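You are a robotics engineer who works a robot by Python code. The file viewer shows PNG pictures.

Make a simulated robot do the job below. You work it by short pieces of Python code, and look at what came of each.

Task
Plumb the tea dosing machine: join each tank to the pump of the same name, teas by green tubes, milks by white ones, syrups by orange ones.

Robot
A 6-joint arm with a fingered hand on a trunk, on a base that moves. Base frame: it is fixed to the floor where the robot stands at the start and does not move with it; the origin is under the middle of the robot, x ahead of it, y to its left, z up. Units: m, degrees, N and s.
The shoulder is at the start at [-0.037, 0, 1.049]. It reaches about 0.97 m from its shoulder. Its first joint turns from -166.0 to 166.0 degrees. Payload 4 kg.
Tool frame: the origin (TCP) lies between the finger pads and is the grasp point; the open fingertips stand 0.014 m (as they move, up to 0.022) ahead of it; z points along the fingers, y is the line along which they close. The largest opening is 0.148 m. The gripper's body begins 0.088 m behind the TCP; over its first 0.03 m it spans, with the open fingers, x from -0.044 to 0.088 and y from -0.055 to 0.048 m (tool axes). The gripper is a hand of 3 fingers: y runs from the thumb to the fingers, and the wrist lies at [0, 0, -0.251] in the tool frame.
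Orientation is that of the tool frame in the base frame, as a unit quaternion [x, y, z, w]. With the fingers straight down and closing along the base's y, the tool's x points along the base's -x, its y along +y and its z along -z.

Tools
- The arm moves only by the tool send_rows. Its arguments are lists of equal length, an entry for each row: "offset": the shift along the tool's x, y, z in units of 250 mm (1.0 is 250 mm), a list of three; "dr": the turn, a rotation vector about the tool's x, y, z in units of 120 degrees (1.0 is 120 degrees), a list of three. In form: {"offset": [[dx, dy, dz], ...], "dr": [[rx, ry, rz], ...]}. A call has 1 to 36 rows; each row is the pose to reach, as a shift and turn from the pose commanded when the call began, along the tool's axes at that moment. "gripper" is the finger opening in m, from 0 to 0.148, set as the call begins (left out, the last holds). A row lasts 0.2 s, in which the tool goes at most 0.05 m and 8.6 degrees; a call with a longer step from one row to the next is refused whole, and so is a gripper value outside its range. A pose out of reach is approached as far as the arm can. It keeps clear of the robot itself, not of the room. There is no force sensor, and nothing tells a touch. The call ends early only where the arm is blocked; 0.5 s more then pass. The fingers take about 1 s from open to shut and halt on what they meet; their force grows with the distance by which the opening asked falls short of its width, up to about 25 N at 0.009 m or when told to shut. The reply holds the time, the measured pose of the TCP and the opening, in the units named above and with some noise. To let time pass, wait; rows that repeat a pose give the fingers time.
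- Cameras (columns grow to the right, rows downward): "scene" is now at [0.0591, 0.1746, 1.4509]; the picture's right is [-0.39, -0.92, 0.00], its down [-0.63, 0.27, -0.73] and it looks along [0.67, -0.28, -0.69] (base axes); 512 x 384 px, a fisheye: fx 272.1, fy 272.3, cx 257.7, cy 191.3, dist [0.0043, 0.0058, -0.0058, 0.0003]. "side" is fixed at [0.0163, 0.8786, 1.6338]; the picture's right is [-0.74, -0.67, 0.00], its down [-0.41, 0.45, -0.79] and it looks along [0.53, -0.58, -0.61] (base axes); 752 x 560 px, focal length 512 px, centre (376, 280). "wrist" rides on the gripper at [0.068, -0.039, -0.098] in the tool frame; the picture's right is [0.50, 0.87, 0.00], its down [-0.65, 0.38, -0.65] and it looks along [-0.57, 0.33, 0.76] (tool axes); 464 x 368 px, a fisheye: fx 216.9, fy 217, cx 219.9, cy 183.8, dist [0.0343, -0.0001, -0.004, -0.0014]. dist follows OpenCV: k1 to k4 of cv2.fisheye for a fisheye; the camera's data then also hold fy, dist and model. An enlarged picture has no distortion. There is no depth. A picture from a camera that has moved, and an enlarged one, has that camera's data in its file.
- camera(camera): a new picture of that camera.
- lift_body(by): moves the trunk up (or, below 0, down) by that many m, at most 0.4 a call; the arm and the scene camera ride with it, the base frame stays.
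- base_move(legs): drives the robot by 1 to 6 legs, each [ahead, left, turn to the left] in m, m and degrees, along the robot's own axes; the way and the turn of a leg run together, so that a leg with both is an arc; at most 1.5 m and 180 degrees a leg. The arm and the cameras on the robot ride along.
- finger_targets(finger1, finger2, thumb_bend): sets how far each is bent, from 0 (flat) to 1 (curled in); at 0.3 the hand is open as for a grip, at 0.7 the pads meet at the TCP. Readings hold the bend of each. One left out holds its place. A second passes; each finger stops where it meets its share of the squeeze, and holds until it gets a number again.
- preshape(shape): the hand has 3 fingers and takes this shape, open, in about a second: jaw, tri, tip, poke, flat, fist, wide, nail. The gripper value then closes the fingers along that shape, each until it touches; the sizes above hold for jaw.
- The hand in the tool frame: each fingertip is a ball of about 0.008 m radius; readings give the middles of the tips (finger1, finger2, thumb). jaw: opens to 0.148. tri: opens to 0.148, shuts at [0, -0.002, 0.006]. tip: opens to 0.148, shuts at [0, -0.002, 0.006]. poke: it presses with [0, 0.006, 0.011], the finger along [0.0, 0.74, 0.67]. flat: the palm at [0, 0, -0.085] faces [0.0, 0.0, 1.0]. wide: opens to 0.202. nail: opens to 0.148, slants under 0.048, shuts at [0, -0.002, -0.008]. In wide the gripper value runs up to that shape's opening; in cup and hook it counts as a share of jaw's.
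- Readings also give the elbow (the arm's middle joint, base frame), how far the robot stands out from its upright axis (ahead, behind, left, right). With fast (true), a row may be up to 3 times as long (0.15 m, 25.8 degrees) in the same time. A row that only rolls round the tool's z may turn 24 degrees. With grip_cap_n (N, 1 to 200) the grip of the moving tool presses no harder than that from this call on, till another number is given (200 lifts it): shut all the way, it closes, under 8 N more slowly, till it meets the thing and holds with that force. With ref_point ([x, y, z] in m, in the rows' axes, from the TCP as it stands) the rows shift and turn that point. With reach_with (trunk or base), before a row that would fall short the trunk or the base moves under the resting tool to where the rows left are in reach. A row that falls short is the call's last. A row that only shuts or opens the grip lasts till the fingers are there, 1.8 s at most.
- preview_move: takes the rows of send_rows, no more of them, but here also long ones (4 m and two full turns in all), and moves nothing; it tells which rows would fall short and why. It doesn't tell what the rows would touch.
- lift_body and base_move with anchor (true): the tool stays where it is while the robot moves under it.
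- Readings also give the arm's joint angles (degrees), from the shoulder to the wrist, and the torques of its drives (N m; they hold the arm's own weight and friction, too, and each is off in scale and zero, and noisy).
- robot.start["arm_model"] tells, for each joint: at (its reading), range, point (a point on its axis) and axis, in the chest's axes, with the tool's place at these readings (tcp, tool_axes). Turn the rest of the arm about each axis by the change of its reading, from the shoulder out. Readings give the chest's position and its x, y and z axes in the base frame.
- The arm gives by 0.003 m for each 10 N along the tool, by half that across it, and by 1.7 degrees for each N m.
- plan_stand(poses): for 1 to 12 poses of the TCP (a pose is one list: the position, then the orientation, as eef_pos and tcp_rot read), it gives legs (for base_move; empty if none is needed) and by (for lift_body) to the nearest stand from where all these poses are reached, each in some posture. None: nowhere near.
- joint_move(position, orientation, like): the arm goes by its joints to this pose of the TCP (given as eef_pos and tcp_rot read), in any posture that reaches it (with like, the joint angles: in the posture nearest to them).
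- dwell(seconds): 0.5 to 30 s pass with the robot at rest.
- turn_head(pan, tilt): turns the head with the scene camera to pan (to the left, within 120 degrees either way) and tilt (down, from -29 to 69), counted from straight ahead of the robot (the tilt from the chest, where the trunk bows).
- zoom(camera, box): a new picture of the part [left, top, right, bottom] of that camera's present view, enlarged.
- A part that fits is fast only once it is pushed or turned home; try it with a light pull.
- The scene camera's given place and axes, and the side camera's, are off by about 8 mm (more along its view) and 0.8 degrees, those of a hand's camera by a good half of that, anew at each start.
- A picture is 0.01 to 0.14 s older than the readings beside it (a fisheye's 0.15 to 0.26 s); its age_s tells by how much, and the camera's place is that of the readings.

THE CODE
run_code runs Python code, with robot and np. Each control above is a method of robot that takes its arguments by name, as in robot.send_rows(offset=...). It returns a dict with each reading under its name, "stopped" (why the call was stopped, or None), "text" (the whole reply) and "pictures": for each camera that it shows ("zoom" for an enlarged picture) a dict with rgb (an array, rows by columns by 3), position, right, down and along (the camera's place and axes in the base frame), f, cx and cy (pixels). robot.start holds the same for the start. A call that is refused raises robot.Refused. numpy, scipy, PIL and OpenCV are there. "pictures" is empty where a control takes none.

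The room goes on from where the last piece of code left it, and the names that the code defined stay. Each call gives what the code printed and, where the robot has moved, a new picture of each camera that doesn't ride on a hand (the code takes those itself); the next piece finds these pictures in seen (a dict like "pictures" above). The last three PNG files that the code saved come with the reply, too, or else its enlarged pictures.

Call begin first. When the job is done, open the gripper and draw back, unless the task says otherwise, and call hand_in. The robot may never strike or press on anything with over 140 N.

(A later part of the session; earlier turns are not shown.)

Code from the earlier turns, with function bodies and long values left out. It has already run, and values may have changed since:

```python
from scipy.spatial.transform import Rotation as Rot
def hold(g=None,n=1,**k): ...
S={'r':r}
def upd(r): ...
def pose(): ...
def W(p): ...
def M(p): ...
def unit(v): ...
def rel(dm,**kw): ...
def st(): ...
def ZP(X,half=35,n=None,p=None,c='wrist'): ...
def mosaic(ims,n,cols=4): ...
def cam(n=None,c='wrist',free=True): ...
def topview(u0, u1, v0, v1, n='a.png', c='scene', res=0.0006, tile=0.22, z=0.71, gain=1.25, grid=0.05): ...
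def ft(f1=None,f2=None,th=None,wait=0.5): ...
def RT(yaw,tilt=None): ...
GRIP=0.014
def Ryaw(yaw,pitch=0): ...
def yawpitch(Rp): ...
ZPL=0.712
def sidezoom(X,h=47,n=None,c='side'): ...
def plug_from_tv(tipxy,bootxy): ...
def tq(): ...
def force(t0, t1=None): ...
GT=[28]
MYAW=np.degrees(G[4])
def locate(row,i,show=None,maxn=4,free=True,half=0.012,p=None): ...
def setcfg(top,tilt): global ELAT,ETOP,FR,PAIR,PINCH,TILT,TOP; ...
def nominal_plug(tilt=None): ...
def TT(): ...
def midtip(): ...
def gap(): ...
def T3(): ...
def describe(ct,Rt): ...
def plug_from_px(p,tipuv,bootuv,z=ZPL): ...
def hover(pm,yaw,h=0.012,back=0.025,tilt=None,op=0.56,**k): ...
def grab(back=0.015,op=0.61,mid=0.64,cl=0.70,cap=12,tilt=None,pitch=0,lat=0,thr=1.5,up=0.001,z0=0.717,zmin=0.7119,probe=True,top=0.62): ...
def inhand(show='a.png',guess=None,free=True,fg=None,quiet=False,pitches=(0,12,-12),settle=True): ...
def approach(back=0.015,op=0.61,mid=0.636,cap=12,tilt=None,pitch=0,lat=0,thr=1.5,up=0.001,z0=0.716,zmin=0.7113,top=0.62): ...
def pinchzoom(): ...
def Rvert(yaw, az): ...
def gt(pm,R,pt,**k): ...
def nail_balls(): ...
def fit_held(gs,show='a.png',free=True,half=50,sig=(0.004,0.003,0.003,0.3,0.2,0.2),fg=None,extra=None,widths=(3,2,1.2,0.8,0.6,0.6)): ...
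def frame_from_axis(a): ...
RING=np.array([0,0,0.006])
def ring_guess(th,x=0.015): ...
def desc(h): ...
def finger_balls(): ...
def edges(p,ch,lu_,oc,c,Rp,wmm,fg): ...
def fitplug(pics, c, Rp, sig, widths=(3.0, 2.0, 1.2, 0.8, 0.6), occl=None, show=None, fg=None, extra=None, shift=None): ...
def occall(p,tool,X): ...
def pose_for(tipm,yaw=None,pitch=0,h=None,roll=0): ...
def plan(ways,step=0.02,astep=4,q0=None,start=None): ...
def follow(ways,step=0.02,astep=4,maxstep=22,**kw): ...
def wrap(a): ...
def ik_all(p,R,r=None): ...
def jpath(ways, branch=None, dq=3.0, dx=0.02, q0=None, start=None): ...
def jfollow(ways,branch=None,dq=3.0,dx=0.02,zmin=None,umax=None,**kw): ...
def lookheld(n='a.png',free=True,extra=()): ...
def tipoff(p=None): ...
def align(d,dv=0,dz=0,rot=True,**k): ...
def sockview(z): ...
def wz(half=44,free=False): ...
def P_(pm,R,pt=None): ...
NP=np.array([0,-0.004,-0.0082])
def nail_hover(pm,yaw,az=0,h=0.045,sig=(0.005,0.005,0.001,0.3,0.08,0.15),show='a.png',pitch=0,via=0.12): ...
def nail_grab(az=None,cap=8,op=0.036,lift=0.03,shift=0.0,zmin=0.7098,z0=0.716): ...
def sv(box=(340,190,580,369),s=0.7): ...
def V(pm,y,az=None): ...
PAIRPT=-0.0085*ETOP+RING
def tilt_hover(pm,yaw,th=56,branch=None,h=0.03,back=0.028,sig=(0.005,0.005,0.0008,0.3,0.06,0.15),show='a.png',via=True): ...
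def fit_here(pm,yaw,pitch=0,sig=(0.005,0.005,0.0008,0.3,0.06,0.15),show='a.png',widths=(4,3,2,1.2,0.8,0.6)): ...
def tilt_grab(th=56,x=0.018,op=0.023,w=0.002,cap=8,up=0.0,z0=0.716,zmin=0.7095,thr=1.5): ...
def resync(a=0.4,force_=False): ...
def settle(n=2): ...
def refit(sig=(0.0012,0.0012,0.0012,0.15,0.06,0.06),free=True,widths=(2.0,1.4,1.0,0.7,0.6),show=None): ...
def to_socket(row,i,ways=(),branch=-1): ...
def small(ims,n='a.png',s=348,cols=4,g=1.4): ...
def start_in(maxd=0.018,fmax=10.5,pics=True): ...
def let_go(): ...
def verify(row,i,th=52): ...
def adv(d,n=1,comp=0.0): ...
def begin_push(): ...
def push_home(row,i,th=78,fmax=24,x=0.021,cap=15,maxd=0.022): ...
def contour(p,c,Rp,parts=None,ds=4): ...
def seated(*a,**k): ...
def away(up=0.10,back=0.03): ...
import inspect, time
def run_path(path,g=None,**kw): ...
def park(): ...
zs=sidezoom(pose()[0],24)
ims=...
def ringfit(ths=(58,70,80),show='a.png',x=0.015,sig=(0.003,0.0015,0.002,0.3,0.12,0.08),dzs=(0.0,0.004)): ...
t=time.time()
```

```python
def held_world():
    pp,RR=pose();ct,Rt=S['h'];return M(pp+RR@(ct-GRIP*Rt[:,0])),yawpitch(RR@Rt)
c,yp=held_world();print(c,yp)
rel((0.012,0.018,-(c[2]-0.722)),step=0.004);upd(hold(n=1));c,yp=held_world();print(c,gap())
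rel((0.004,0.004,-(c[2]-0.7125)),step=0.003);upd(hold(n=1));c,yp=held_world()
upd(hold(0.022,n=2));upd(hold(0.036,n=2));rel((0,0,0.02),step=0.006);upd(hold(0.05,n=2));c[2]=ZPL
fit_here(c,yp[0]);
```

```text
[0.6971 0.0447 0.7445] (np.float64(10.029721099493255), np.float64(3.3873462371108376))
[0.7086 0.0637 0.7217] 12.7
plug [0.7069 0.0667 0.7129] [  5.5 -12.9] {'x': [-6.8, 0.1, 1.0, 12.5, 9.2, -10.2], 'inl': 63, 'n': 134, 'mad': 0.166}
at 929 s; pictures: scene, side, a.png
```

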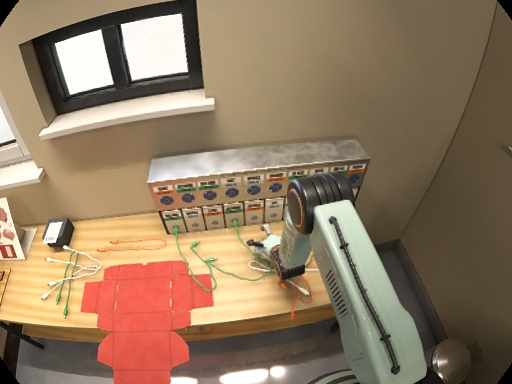

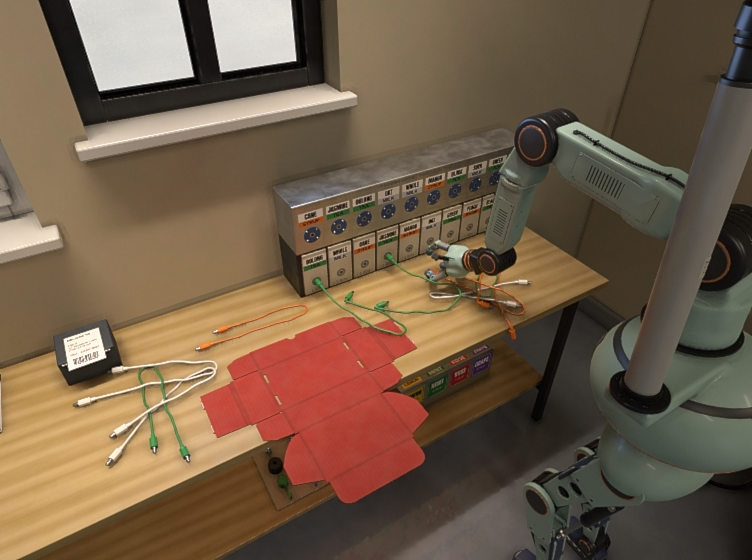

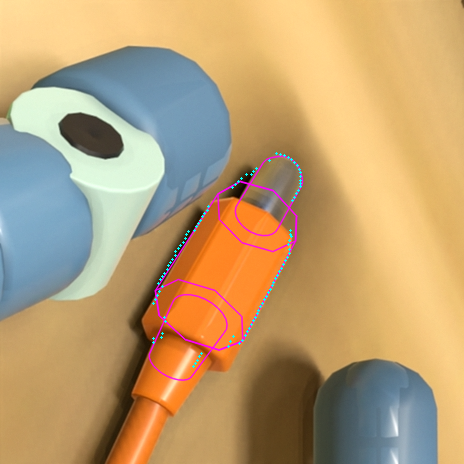

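```python
def fit_here(pm,yaw,pitch=0,sig=(0.005,0.005,0.0008,0.3,0.06,0.15),show='a.png',widths=(4,3,2,1.2,0.8,0.6),good=0.72):
    pm=np.array(pm,float);p=cam();z=ZP(W(pm),44,None,p);best=None;m=occall(z,z['tool'],W(pm))
    for dx,dy,dyaw in [(0,0,0),(-0.007,0,0),(0.007,0,0),(0,0.006,0),(0,-0.006,0),(-0.014,0,0),(0,0,15),(0,0,-15)]:
        for rl in(0,22):
            Rp=Ryaw(yaw+dyaw,pitch)@Rot.from_euler('x',rl,degrees=True).as_matrix();o=fitplug([z],W(pm)+Ryaw(yaw)@[dx,dy,0]+GRIP*Rp[:,0],Rp,sig,widths=widths,occl=[m])
            if best is None or o[2]['inl']>best[0][2]['inl']+4: best=(o,S['ims'])
        if best[0][2]['inl']>good*best[0][2]['n']: break
    (c,Rp,info),S['ims']=best;S['tp']=(c,Rp);S['info']=info;S['p']=p;print('plug',M(c-GRIP*Rp[:,0]),np.round(yawpitch(Rp),1),info)
    if show: mosaic(S['ims'],show)
    return c,Rp
fit_here((0.703,0.066,0.712),5);
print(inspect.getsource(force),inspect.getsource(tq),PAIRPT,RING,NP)
```

```text
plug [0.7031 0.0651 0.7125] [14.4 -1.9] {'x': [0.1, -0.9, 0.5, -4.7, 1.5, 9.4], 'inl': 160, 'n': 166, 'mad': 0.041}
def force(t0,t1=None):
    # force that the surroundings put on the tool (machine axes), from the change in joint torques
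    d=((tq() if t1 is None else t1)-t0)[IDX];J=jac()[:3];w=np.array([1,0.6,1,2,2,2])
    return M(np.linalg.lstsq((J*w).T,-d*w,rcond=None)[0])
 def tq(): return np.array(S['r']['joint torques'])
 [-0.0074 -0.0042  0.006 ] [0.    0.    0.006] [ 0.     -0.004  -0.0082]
at 929 s; pictures: a.png
```

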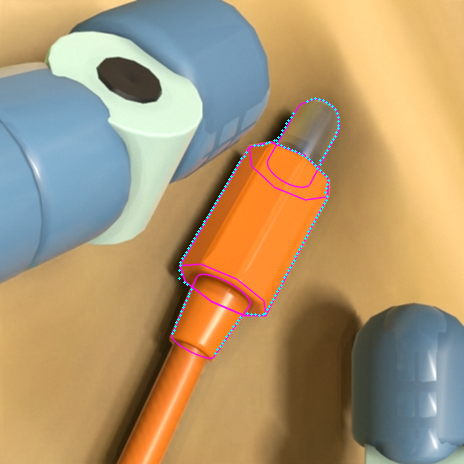

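```python
tilt_grab(th=56,op=0.0205,thr=3.5,up=-0.0007);rel((0,0,0.008),step=0.003);rel((0.003,0,0.015),step=0.006);h=ringfit();print(gap(),T3())
```

```text
[(0.7132, 2.8), (0.7125, 2.7), (0.7118, 5.2)] shut [1.1 0.7 3.1] 0.0093 [[-5.9, -13.0, 6.4], [-6.4, 12.3, 4.6], [6.7, 1.4, 6.2]] 25.4
eff tilt 81.5 side 7.6 tip [-2.2 -6.8 41.8] fingers [[-21.3, -6.2, 5.2], [-20.4, 5.7, 7.0], [-19.8, -1.4, 16.2]] {'x': [2.6, 1.2, -2.3, 22.6, 2.9, 7.2], 'inl': 20, 'n': 58, 'mad': 0.178} 0.0001
12.1 [[-5.3, -6.1, 7.5], [-3.5, 5.9, 6.5], [5.8, -1.0, 6.7]]
at 945 s; pictures: scene, side, a.png
```

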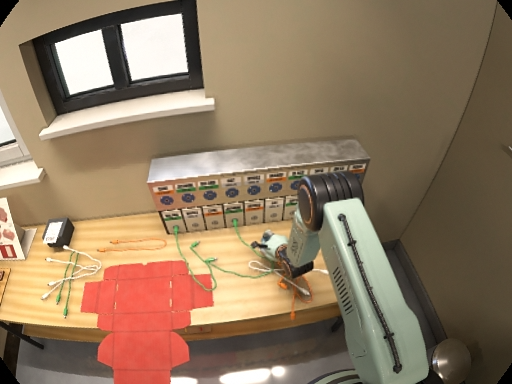

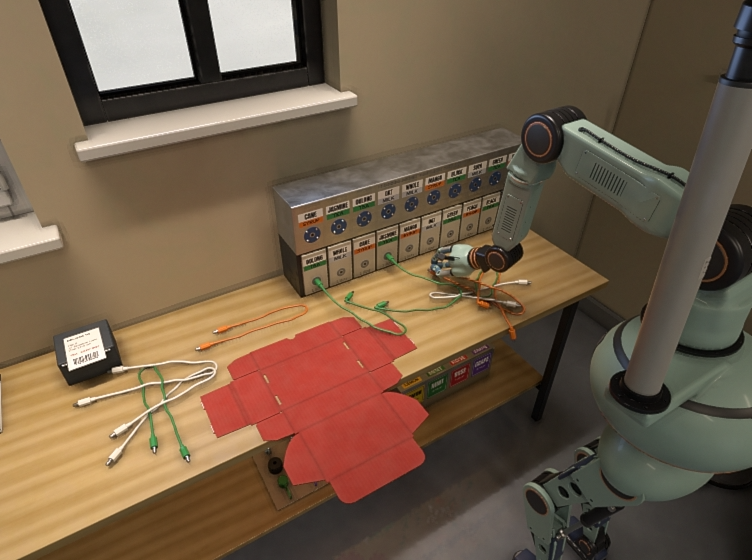

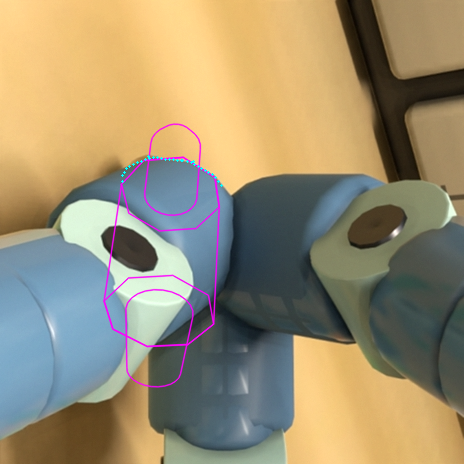

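```python
rel((0,0,0.03),step=0.01);upd(hold(0.05,n=3));p=cam('a.png');print(S['r']['text'])
```

```text
time_s: 947.4
eef_pos: [0.6906, -0.1403, 0.7754]
tcp_rot: [0.858, 0.207, 0.452, 0.131]
width: 0.0493
shape: jaw
bend: [0.57, 0.57, 0.57]
fingertips: [[0.0277, 0.0162, 0.006], [-0.0281, 0.0163, 0.0066], [-0.0004, -0.0328, 0.0062]]
joint angles: [-1.6, 65.1, 0.0, 103.9, -13.5, -50.1, 61.8]
joint torques: [0.44, -19.41, -0.35, -2.21, 0.08, -0.76, 0.01]
elbow: [0.4088, -0.1125, 1.2547]
joints allow a turn about the tool's z of: [110.0, -230.0]
trunk travel left (down, up): [-0.309, 0.008]
robot x, y, heading: [0.0702, -0.0215, -17.0]
stands out: [0.665, 0.26, 0.347, 0.26]
chest position: [0.0294, -0.0089, 1.1642]
chest axes: [[0.9543, -0.2868, -0.0837], [0.2879, 0.9577, 0.0], [0.0802, -0.0241, 0.9965]]
head pan, tilt: [-10.1, 44.9]
at 947 s; pictures: scene, side, a.png
```

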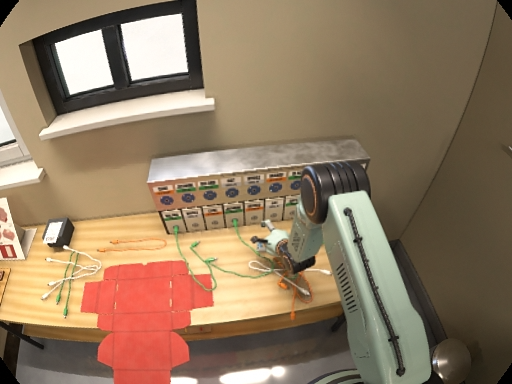

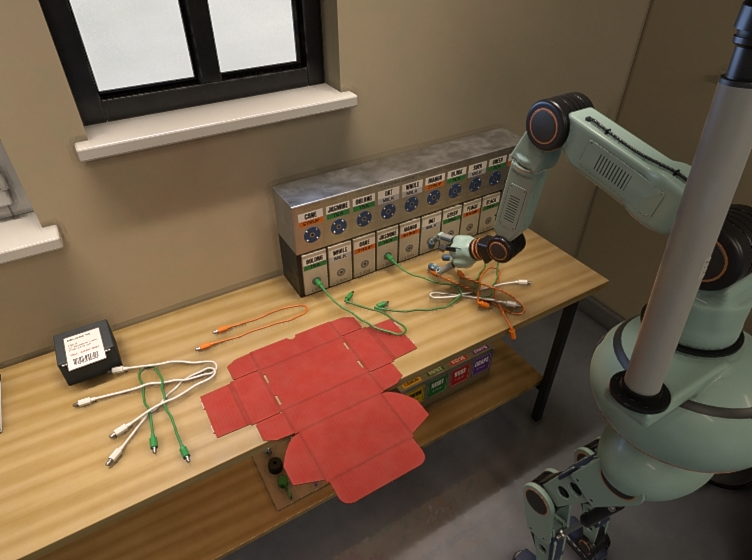

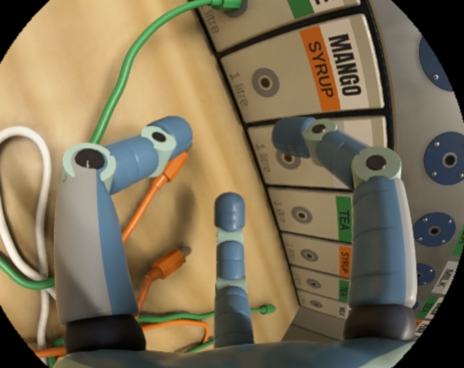

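```python
tilt_hover((0.703,0.065,0.712),12,th=54,branch=-1,via=False,show=None);ims=S['ims']
def tipsM():
    pp,RR=pose();return np.round(np.array([M(pp+RR@t) for t in TT()[PAIR+[TOP]]])*1000,1)
def relplug(c,Rp):
    pp,RR=pose();F=Ryaw(yawpitch(Rp)[0]);return np.round(np.array([(pp+RR@t-c)@F for t in TT()[PAIR+[TOP]]])*1000,1).tolist()
c,Rp=S['tp'];th=54;x=0.018;yaw=yawpitch(Rp)[0];R=RT(yaw,th);pm=M(c-x*Rp[:,0]);GT[0]=th;pm[2]=0.728
upd(hold(0.029,n=1,grip_cap_n=8));gt(pm,R,PAIRPT,step=0.008,astep=4);pm[2]=0.719;gt(pm,R,PAIRPT,step=0.004);upd(hold(0.022,n=3));t0=tq()
for z in np.arange(0.717,0.7085,-0.001):
    pm[2]=z;gt(pm,R,PAIRPT);upd(hold(n=2));F=force(t0);print(round(z,4),F.round(1),relplug(c,Rp),gap())
    if F[2]>3: break
ims.append(wz()['rgb']);zs=sidezoom(pose()[0],24);mosaic(ims+[zs['rgb'][48:512,144:608]],'a.png')
```

```text
plug [0.7043 0.0655 0.7124] [14.4 -2.5] {'x': [1.4, 0.2, 0.4, -4.7, 2.4, 2.5], 'inl': 117, 'n': 131, 'mad': 0.059}
0.717 [-0.1  0.1  0. ] [[-18.0, -16.1, 5.2], [-17.3, 17.1, 4.7], [-1.4, -0.4, 30.4]] 33.2
0.716 [-0.3  0.3  0.2] [[-18.3, -16.9, 6.1], [-17.6, 16.3, 5.6], [-1.6, -1.3, 31.3]] 33.2
0.715 [ 0.4  0.3 -0.3] [[-19.4, -17.3, 3.3], [-18.8, 15.9, 2.8], [-2.8, -1.6, 28.5]] 33.2
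0.714 [ 0.   0.2 -0.1] [[-18.8, -16.1, 2.6], [-18.1, 17.0, 2.1], [-2.2, -0.5, 27.8]] 33.2
0.713 [1.2 1.3 1.4] [[-18.7, -16.4, 1.8], [-17.3, 15.7, 2.3], [-2.1, -0.8, 27.0]] 32.1
0.712 [-0.8  0.9  5.8] [[-18.7, -16.4, 1.7], [-18.6, 15.0, 2.4], [-2.1, -0.8, 26.9]] 31.4
at 960 s; pictures: scene, side, a.png
```

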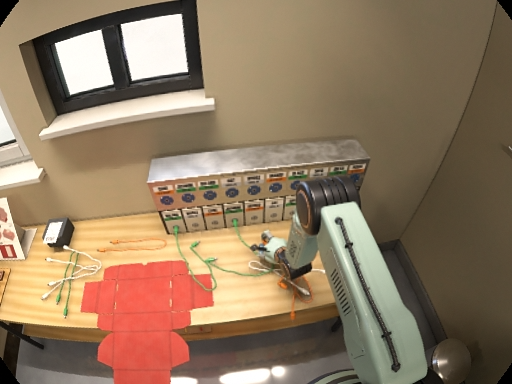

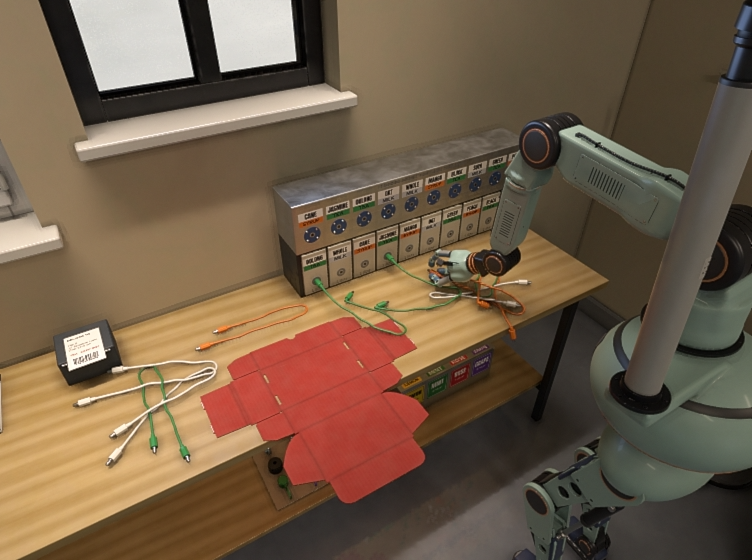

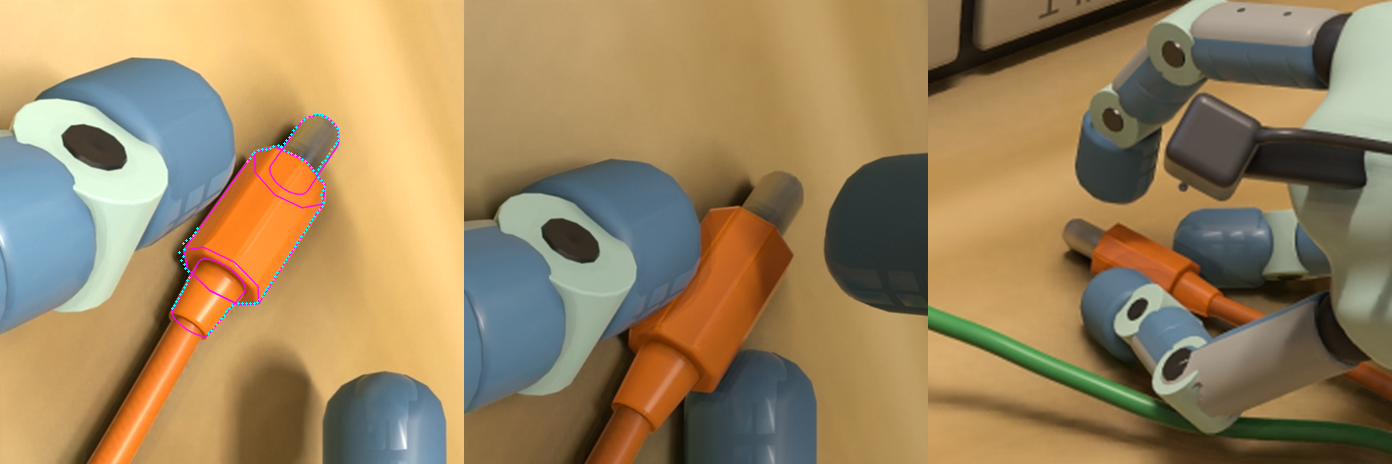

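```python
ims=[]
def rep(tag): upd(hold(n=2));print(tag,force(t0).round(1),relplug(c,Rp),gap(),S['r']['width'],S['r']['bend']);ims.append(wz()['rgb'])
upd(hold(0.018,n=2));rep('18');rel((0,0,-0.0008));rep('down')
upd(hold(0.013,n=2));rep('13');upd(hold(0.008,n=2));rep('8');upd(hold(0.003,n=2));rep('3')
rel((0,0,0.002));rep('up2');rel((0,0,0.002));rep('up4');rel((0,0,0.003));rep('up7')
small(ims)
```

```text
18 [0.7 0.3 0.3] [[-17.7, -13.9, 2.3], [-17.6, 13.6, 2.2], [-6.1, -0.1, 20.0]] 27.5 0.0162 [0.67, 0.66, 0.66]
down [-1.7  0.8  4.4] [[-18.2, -15.0, 1.9], [-17.4, 13.5, 2.1], [-4.9, 1.0, 19.9]] 28.5 0.0155 [0.67, 0.66, 0.66]
13 [-2.   0.2  3.7] [[-16.3, -15.0, 2.4], [-17.3, 11.5, 2.0], [-7.2, 0.2, 18.0]] 26.5 0.0119 [0.68, 0.66, 0.67]
8 [-1.3  0.5  2.8] [[-16.6, -14.2, 3.8], [-16.8, 11.2, 2.1], [-11.6, 0.2, 14.3]] 25.5 0.0108 [0.71, 0.66, 0.67]
3 [-0.7  0.4  2.2] [[-16.6, -14.2, 3.8], [-16.8, 11.2, 2.1], [-11.6, 0.2, 14.3]] 25.5 0.0108 [0.71, 0.66, 0.67]
up2 [ 0.   0.2 -0.9] [[-16.8, -14.7, 6.2], [-17.0, 10.7, 4.5], [-11.1, -0.4, 16.5]] 25.5 0.0111 [0.72, 0.67, 0.67]
up4 [-0.9 -0.2  0.2] [[-17.2, -15.2, 7.9], [-17.4, 10.2, 6.2], [-11.5, -1.0, 18.2]] 25.5 0.0111 [0.72, 0.67, 0.67]
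up7 [-0.6  0.1 -0.1] [[-17.2, -14.6, 10.3], [-17.4, 10.8, 8.6], [-11.5, -0.4, 20.6]] 25.5 0.0111 [0.72, 0.67, 0.67]
at 970 s; pictures: scene, side, a.png
```

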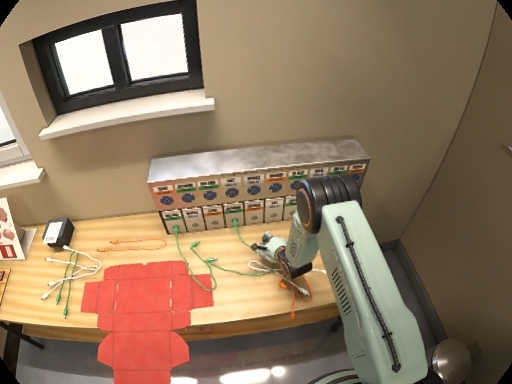

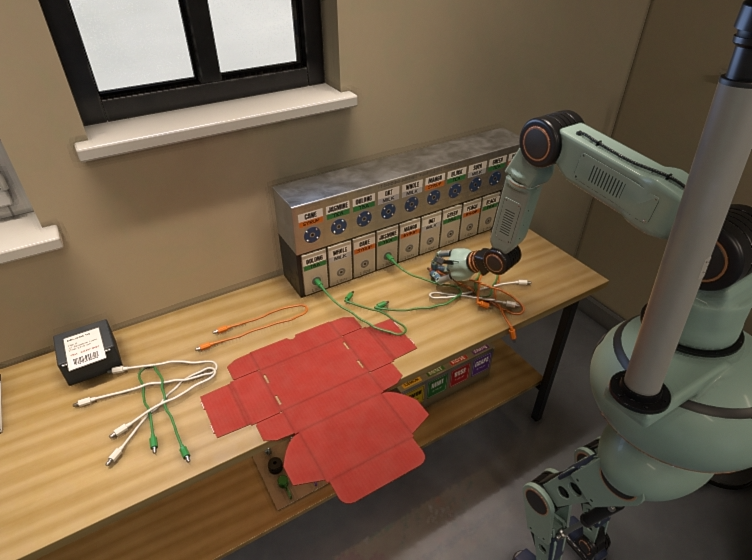

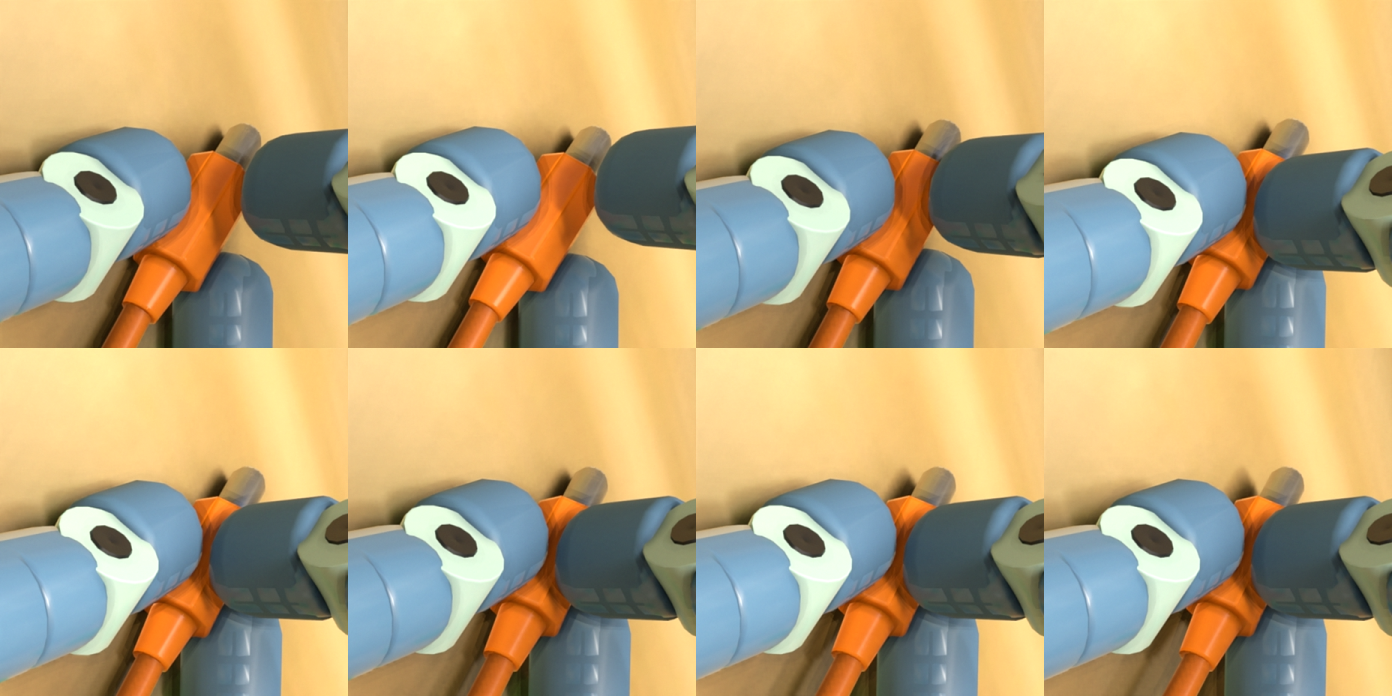

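```python
rel((0.003,0,0.02),step=0.006);h=ringfit(ths=(56,66),dzs=(0.0015,0.004));ims0=S['ims'];print(gap())
if gap()>22 and S['info']['inl']>45:
    to_socket('T',4);mosaic(ims0+S['ims'],'a.png')
```

```text
eff tilt 58.0 side 4.0 tip [ 8.5  4.  34.6] fingers [[-18.7, -12.6, 4.6], [-17.8, 12.8, 1.9], [-13.5, 1.4, 14.3]] {'x': [0.1, 0.2, -1.9, 1.8, 2.1, 4.0], 'inl': 93, 'n': 98, 'mad': 0.059} 0.0111
25.6
t 975.9 M [0.7465 0.0916 0.763 ] q [-12.2, 69.9, 0.0, 92.3, 20.1, -45.8, 53.8] w 0.0106 err [-0.37 -0.59  0.05] [0.15 0.06 0.1 ]
refit eff tilt 55.0 side 5.3 tip [ 9.9  3.8 32.9] fingers [[-17.3, -12.1, 1.0], [-17.5, 13.1, 1.6], [-11.4, 1.0, 14.2]] 41 104 0.231 25.2
sockets ['T4'] off [ 0.   0.4 -0.3] res 0.0
refit eff tilt 59.1 side 4.6 tip [ 7.9  1.1 35. ] fingers [[-18.9, -7.7, 5.9], [-17.4, 7.3, 5.5], [-10.1, 0.2, 17.9]] 16 63 0.36 15.0
sockets ['T4'] off [-0.   0.5 -0.5] res 0.0
tipoff [-10.2   1.8  -3.7]
at 978 s; pictures: scene, side, a.png
```

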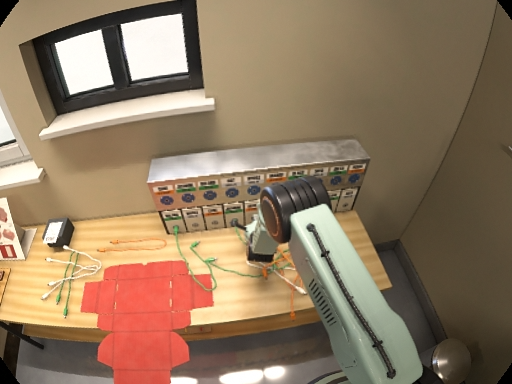

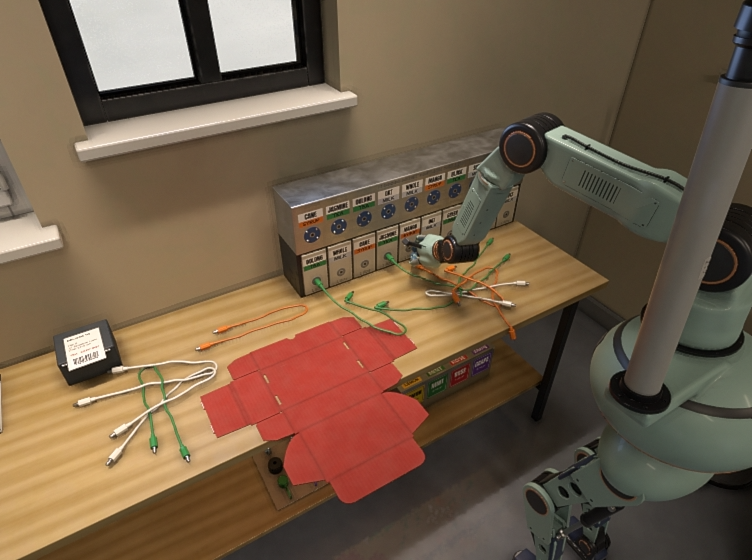

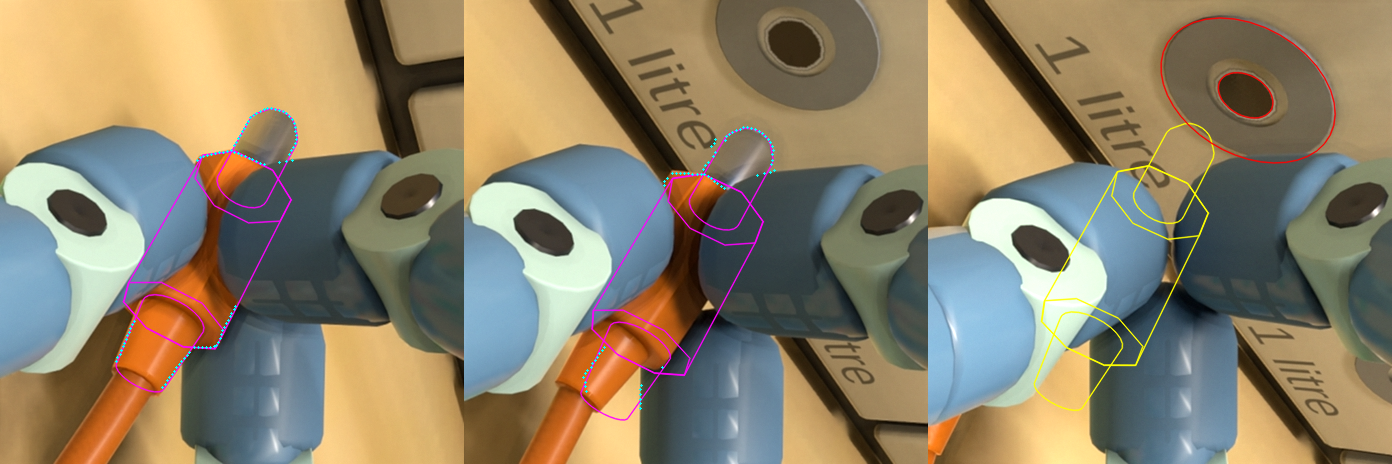

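```python
rel((-0.02,0,0.02),step=0.01);away();park();topview(0.36,0.83,-0.30,0.45,res=0.0007);
```

```text
at 986 s; pictures: scene, side, a.png
```

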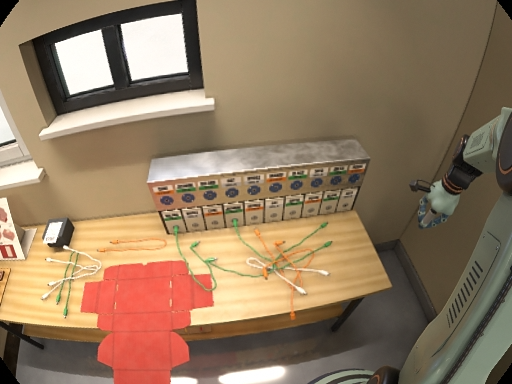

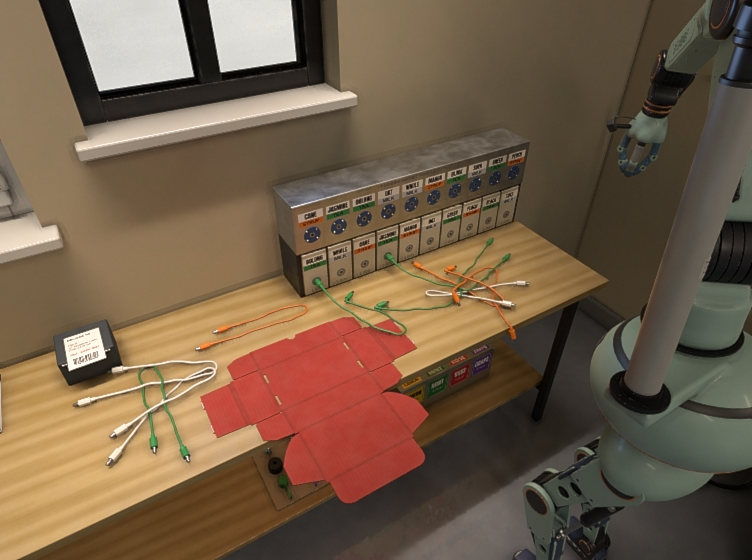

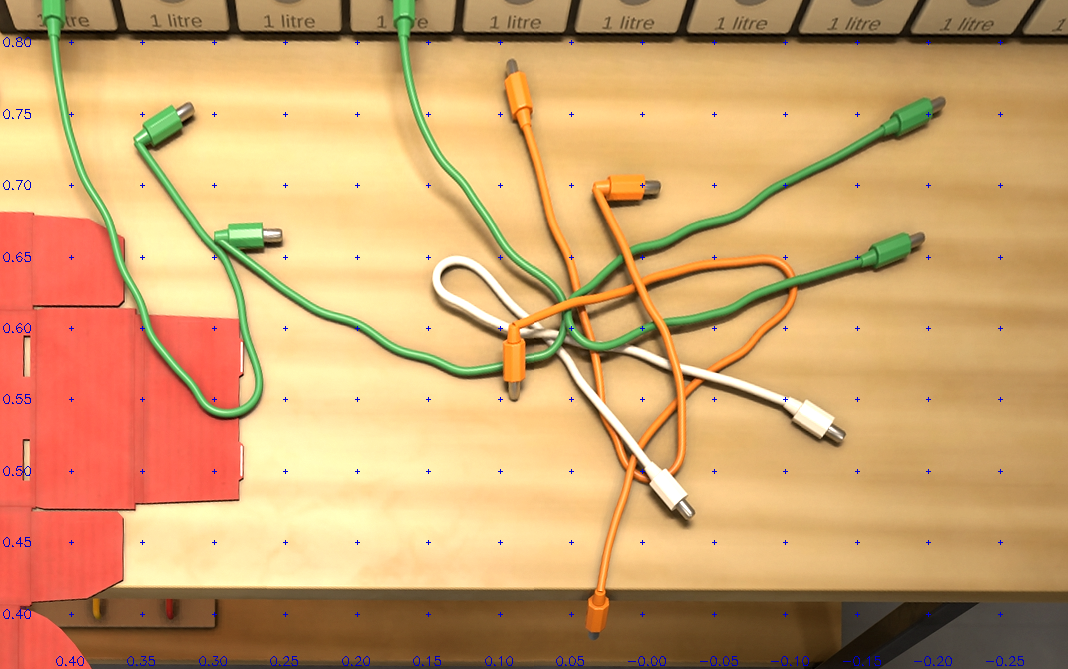

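```python
def tilt_hover(pm,yaw,th=54,branch=None,h=0.03,back=0.028,sig=(0.005,0.005,0.0008,0.3,0.06,0.15),show='a.png',via=True,op=0.05):
    R=RT(yaw,th);pm=np.array(pm,float);d=M(Ryaw(yaw)[:,0])
    if S['r']['shape']!='jaw': upd(robot.preshape(shape='jaw'))
    upd(hold(op,n=1));jfollow(([P_(pm+[0,0,0.11]-back*d*1.5,R,PAIRPT)] if via else [])+[P_(pm+[0,0,h]-back*d*0.45,R,PAIRPT)],branch,dq=3.5,dx=0.025,zmin=0.712);settle(2)
    return fit_here(pm,yaw,sig=sig,show=show)
def tilt_grab(th=54,x=0.018,cap=8,z0=0.7165,zmin=0.7095,thr=2.0,last=0.006):
    c,Rp=S['tp'];yaw=yawpitch(Rp)[0];R=RT(yaw,th);pm=M(c-x*Rp[:,0]);GT[0]=th;dz=max(0,pm[2]-0.7135);pm[2]=0.728+dz
    upd(hold(0.029,n=1,grip_cap_n=cap));gt(pm,R,PAIRPT,step=0.008,astep=4);pm[2]=z0+0.002+dz;gt(pm,R,PAIRPT,step=0.004);upd(hold(0.022,n=3));t0=tq();log=[]
    for z in np.arange(z0+dz,zmin-1e-5,-0.0008):
        pm[2]=z;gt(pm,R,PAIRPT);upd(hold(n=1));F=force(t0);log.append((round(float(z),4),round(float(F[2]),1)))
        if F[2]>thr: break
    for w in(0.018,0.0135):
        upd(hold(w,n=2));upd(hold(n=1))
        for k in range(4):
            F=force(t0)
            if F[2]>thr or pm[2]<zmin-0.001: break
            pm[2]-=0.0006;gt(pm,R,PAIRPT);upd(hold(n=1))
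        log.append((w,round(float(pm[2]),4),round(float(F[2]),1)))
    upd(hold(last,n=2));upd(hold(n=1));print(log[-4:],'shut',force(t0).round(1),S['r']['width'],relplug(c,Rp),gap())
pm,yaw=plug_from_tv((511,61),(526,124));print(pm,yaw)
tilt_hover(pm,yaw,branch=-1,op=0.04,show=None);ims=S['ims']
if S['info']['inl']>70:
    tilt_grab();ims.append(wz()['rgb']);print(S['r']['bend'],T3())
    b=S['r']['bend'][0];ft(f1=b-0.012);print(S['r']['bend'],T3(),gap());ims.append(wz()['rgb'])
    rel((0,0,0.008),step=0.003);upd(hold(n=2));print(S['r']['bend'],T3(),gap());ims.append(wz()['rgb'])
small(ims)
```

```text
[0.7609 0.086  0.712 ] 13.392497753751032
plug [0.7597 0.0869 0.7118] [12.6 -2.3] {'x': [-1.0, 1.2, -0.2, -7.8, 2.4, -0.6], 'inl': 92, 'n': 96, 'mad': 0.034}
[(0.7133, 1.2), (0.7125, 2.8), (0.018, 0.7113, 2.4), (0.0135, 0.7107, 2.0)] shut [-0.6 -0.5  2.3] 0.0165 [[-17.3, -12.1, 3.8], [-17.5, 11.4, 3.4], [-12.6, -0.3, 16.0]] 23.5
[0.72, 0.67, 0.65] [[-6.7, -11.8, 5.1], [-7.1, 11.6, 5.1], [6.0, -0.1, 1.7]]
[0.71, 0.66, 0.66] [[-7.3, -14.5, 4.9], [-7.1, 11.6, 5.1], [8.0, -0.2, 4.0]] 26.1
[0.71, 0.67, 0.66] [[-7.3, -14.5, 4.9], [-7.1, 11.6, 5.1], [8.0, -0.2, 4.0]] 26.1
at 1013 s; pictures: scene, side, a.png
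```

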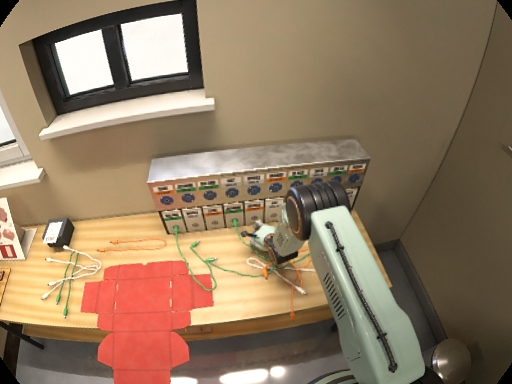

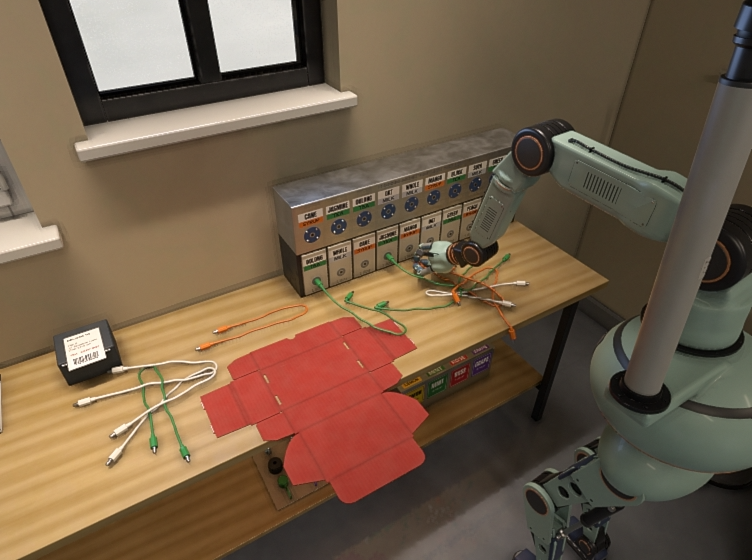

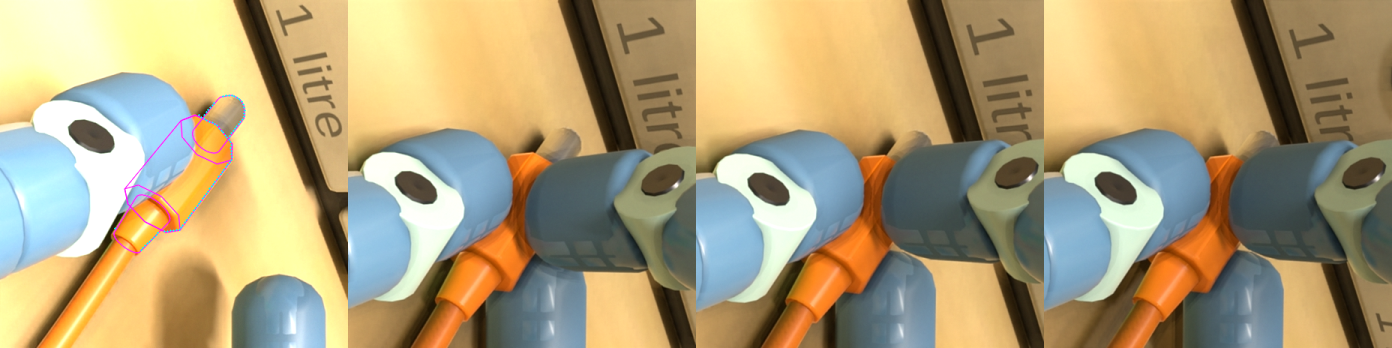

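```python
ims=[]
for f2,th_ in[(0.666,0.673),(0.675,0.68)]:
    ft(f2=f2,th=th_);print(S['r']['bend'],T3(),gap());ims.append(wz()['rgb'])
h=ringfit(ths=(50,60),dzs=(0.0015,0.004),show=None);small(ims+S['ims'])
```

```text
[0.71, 0.64, 0.67] [[-11.2, -14.6, 7.7], [-7.1, 11.9, 6.4], [8.0, -0.2, 4.0]] 26.8
[0.71, 0.65, 0.68] [[-6.0, -15.8, 6.9], [-6.7, 10.6, 5.9], [8.0, -0.2, 4.0]] 26.4
eff tilt 54.4 side 0.1 tip [ 7.5  7.8 33.6] fingers [[-17.5, -12.8, 2.2], [-18.7, 13.6, 2.2], [-11.7, 2.8, 15.3]] {'x': [0.3, -0.4, 2.2, 4.1, -5.6, 0.3], 'inl': 65, 'n': 88, 'mad': 0.045} 0.0027
at 1016 s; pictures: scene, side, a.png
```

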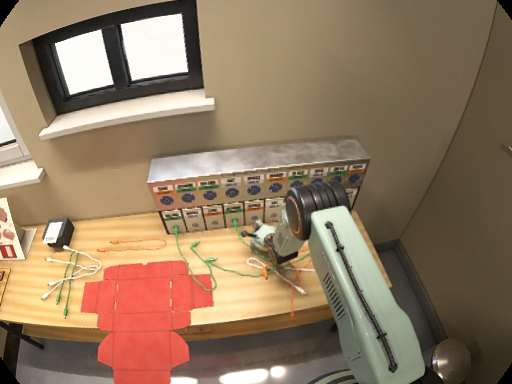

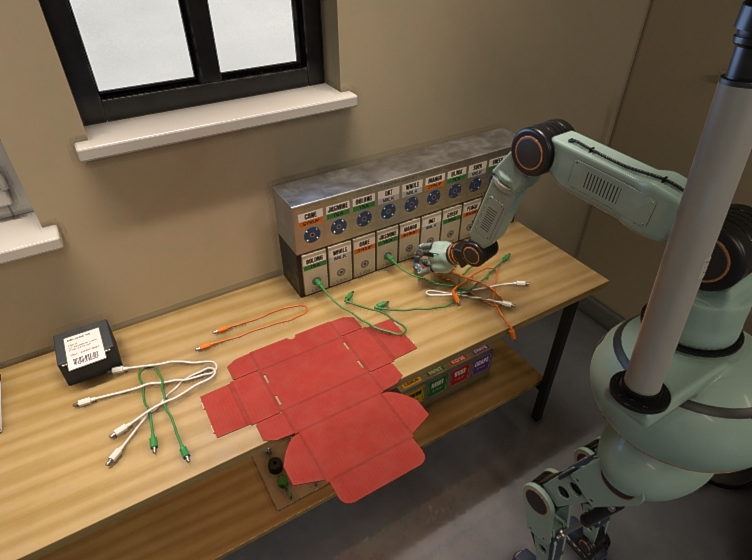

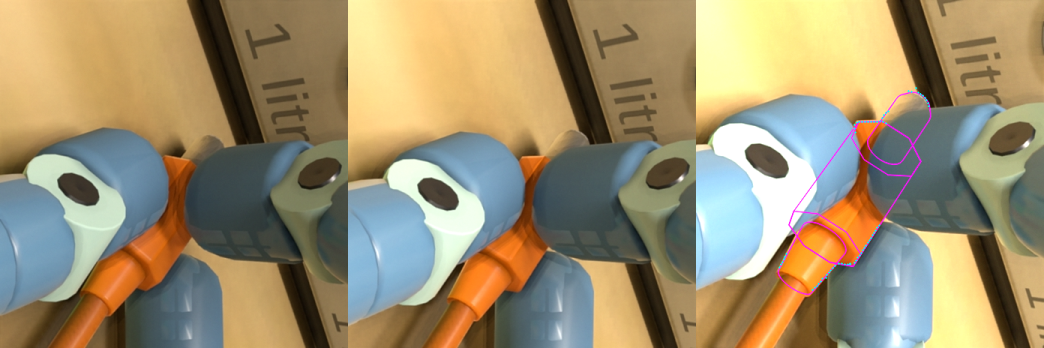

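```python
rel((-0.006,0,0.016),step=0.005);upd(hold(n=2));print(gap(),T3());refit(sig=(0.002,0.002,0.002,0.2,0.1,0.1),widths=(3,2,1.2,0.8,0.6));ims=S['ims']
rel((-0.002,0,0.016),step=0.005);settle();print(gap(),T3());refit(sig=(0.002,0.002,0.002,0.2,0.1,0.1),widths=(3,2,1.2,0.8,0.6));ims+=S['ims']
locate('T',4,None,p=S['p'],maxn=2);print((tipoff()*1000).round(1));mosaic(ims+[sockview(S['z'])],'a.png')
```

```text
26.4 [[-6.0, -15.8, 6.9], [-6.7, 10.6, 5.9], [8.0, -0.2, 4.0]]
refit eff tilt 52.8 side 0.5 tip [ 8.2  7.9 33.3] fingers [[-17.7, -12.8, 2.4], [-18.7, 13.6, 2.4], [-11.4, 2.7, 15.2]] 73 87 0.052 26.4
27.3 [[-6.9, -16.7, 7.3], [-6.7, 10.6, 5.9], [8.0, -0.2, 4.0]]
refit eff tilt 50.9 side 0.3 tip [ 8.6  8.4 32.9] fingers [[-17.8, -13.5, 1.7], [-18.6, 13.7, 2.7], [-10.9, 2.9, 15.3]] 69 87 0.039 27.3
sockets ['T4'] off [0.5 0.4 0.5] res 0.0
[-22.1  -0.9  -1.9]
at 1020 s; pictures: scene, side, a.png
```

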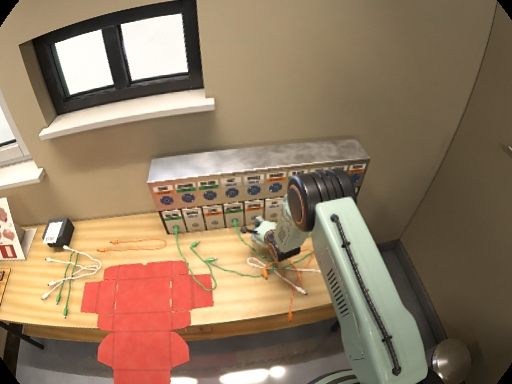

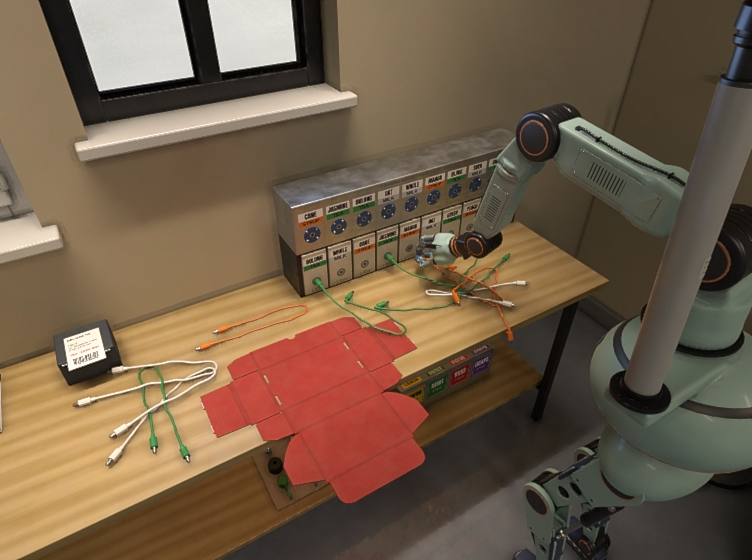

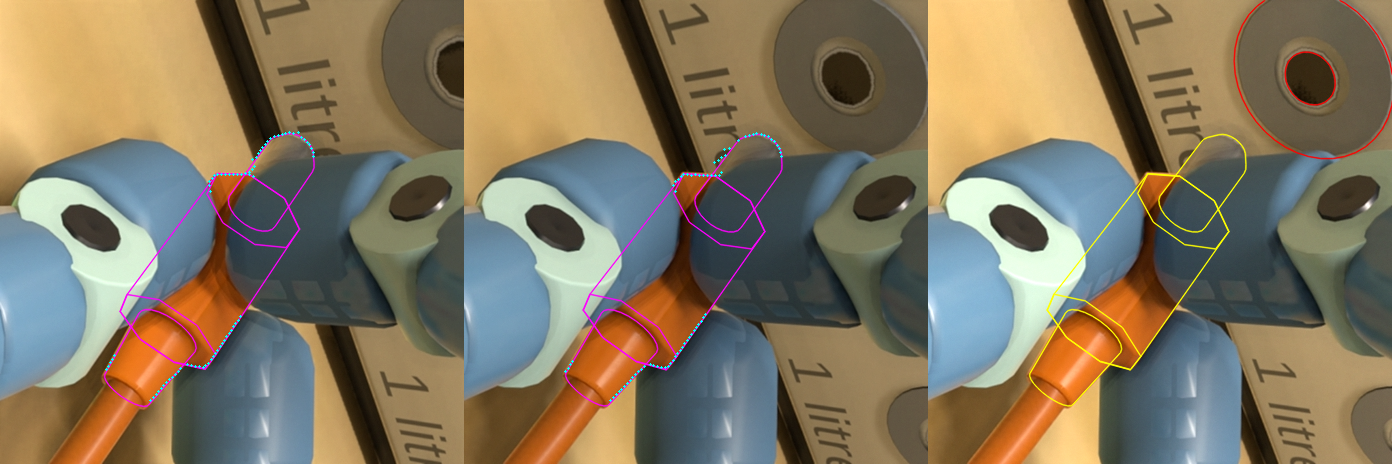

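```python
align(0.011);settle(2);refit();locate('T',4,None,p=S['p'],maxn=2);print((tipoff()*1000).round(1),yawpitch(pose()[1]@S['h'][1]),MYAW);ims=S['ims']+[sockview(S['z'])]
if S['info']['inl']>45 and np.abs(tipoff()[1:]).max()<0.003:
    ims+=start_in()
small(ims)
```

```text
refit eff tilt 47.5 side 1.9 tip [10.   8.2 31.6] fingers [[-17.8, -13.5, 1.9], [-17.8, 13.8, 3.0], [-9.7, 2.7, 15.1]] 78 90 0.031 27.3
sockets ['T4'] off [0.1 0.  0.1] res 0.0
[-11.3   1.4   2. ] (np.float64(1.054481414289714), np.float64(3.2929537209982644)) -0.2703217350010391
[(2, 3.0, 1.2, -0.2, -1.0), (4, 4.9, -0.3, -0.4, 0.0), (6, 7.6, 1.4, 0.1, -0.5), (8, 7.9, 2.1, -0.0, -1.2), (10, 10.9, 1.1, -0.2, -0.8), (12, 12.4, 2.2, 0.0, -1.6), (14, 16.0, 0.6, -0.1, -0.4), (16, 17.6, 2.2, 0.3, -1.8), (18, 18.4, 1.9, 0.3, -1.8)] [[-6.2, -9.1, 4.5], [-5.6, 9.3, 5.5], [8.4, -0.2, 5.9]]
at 1035 s; pictures: scene, side, a.png
```

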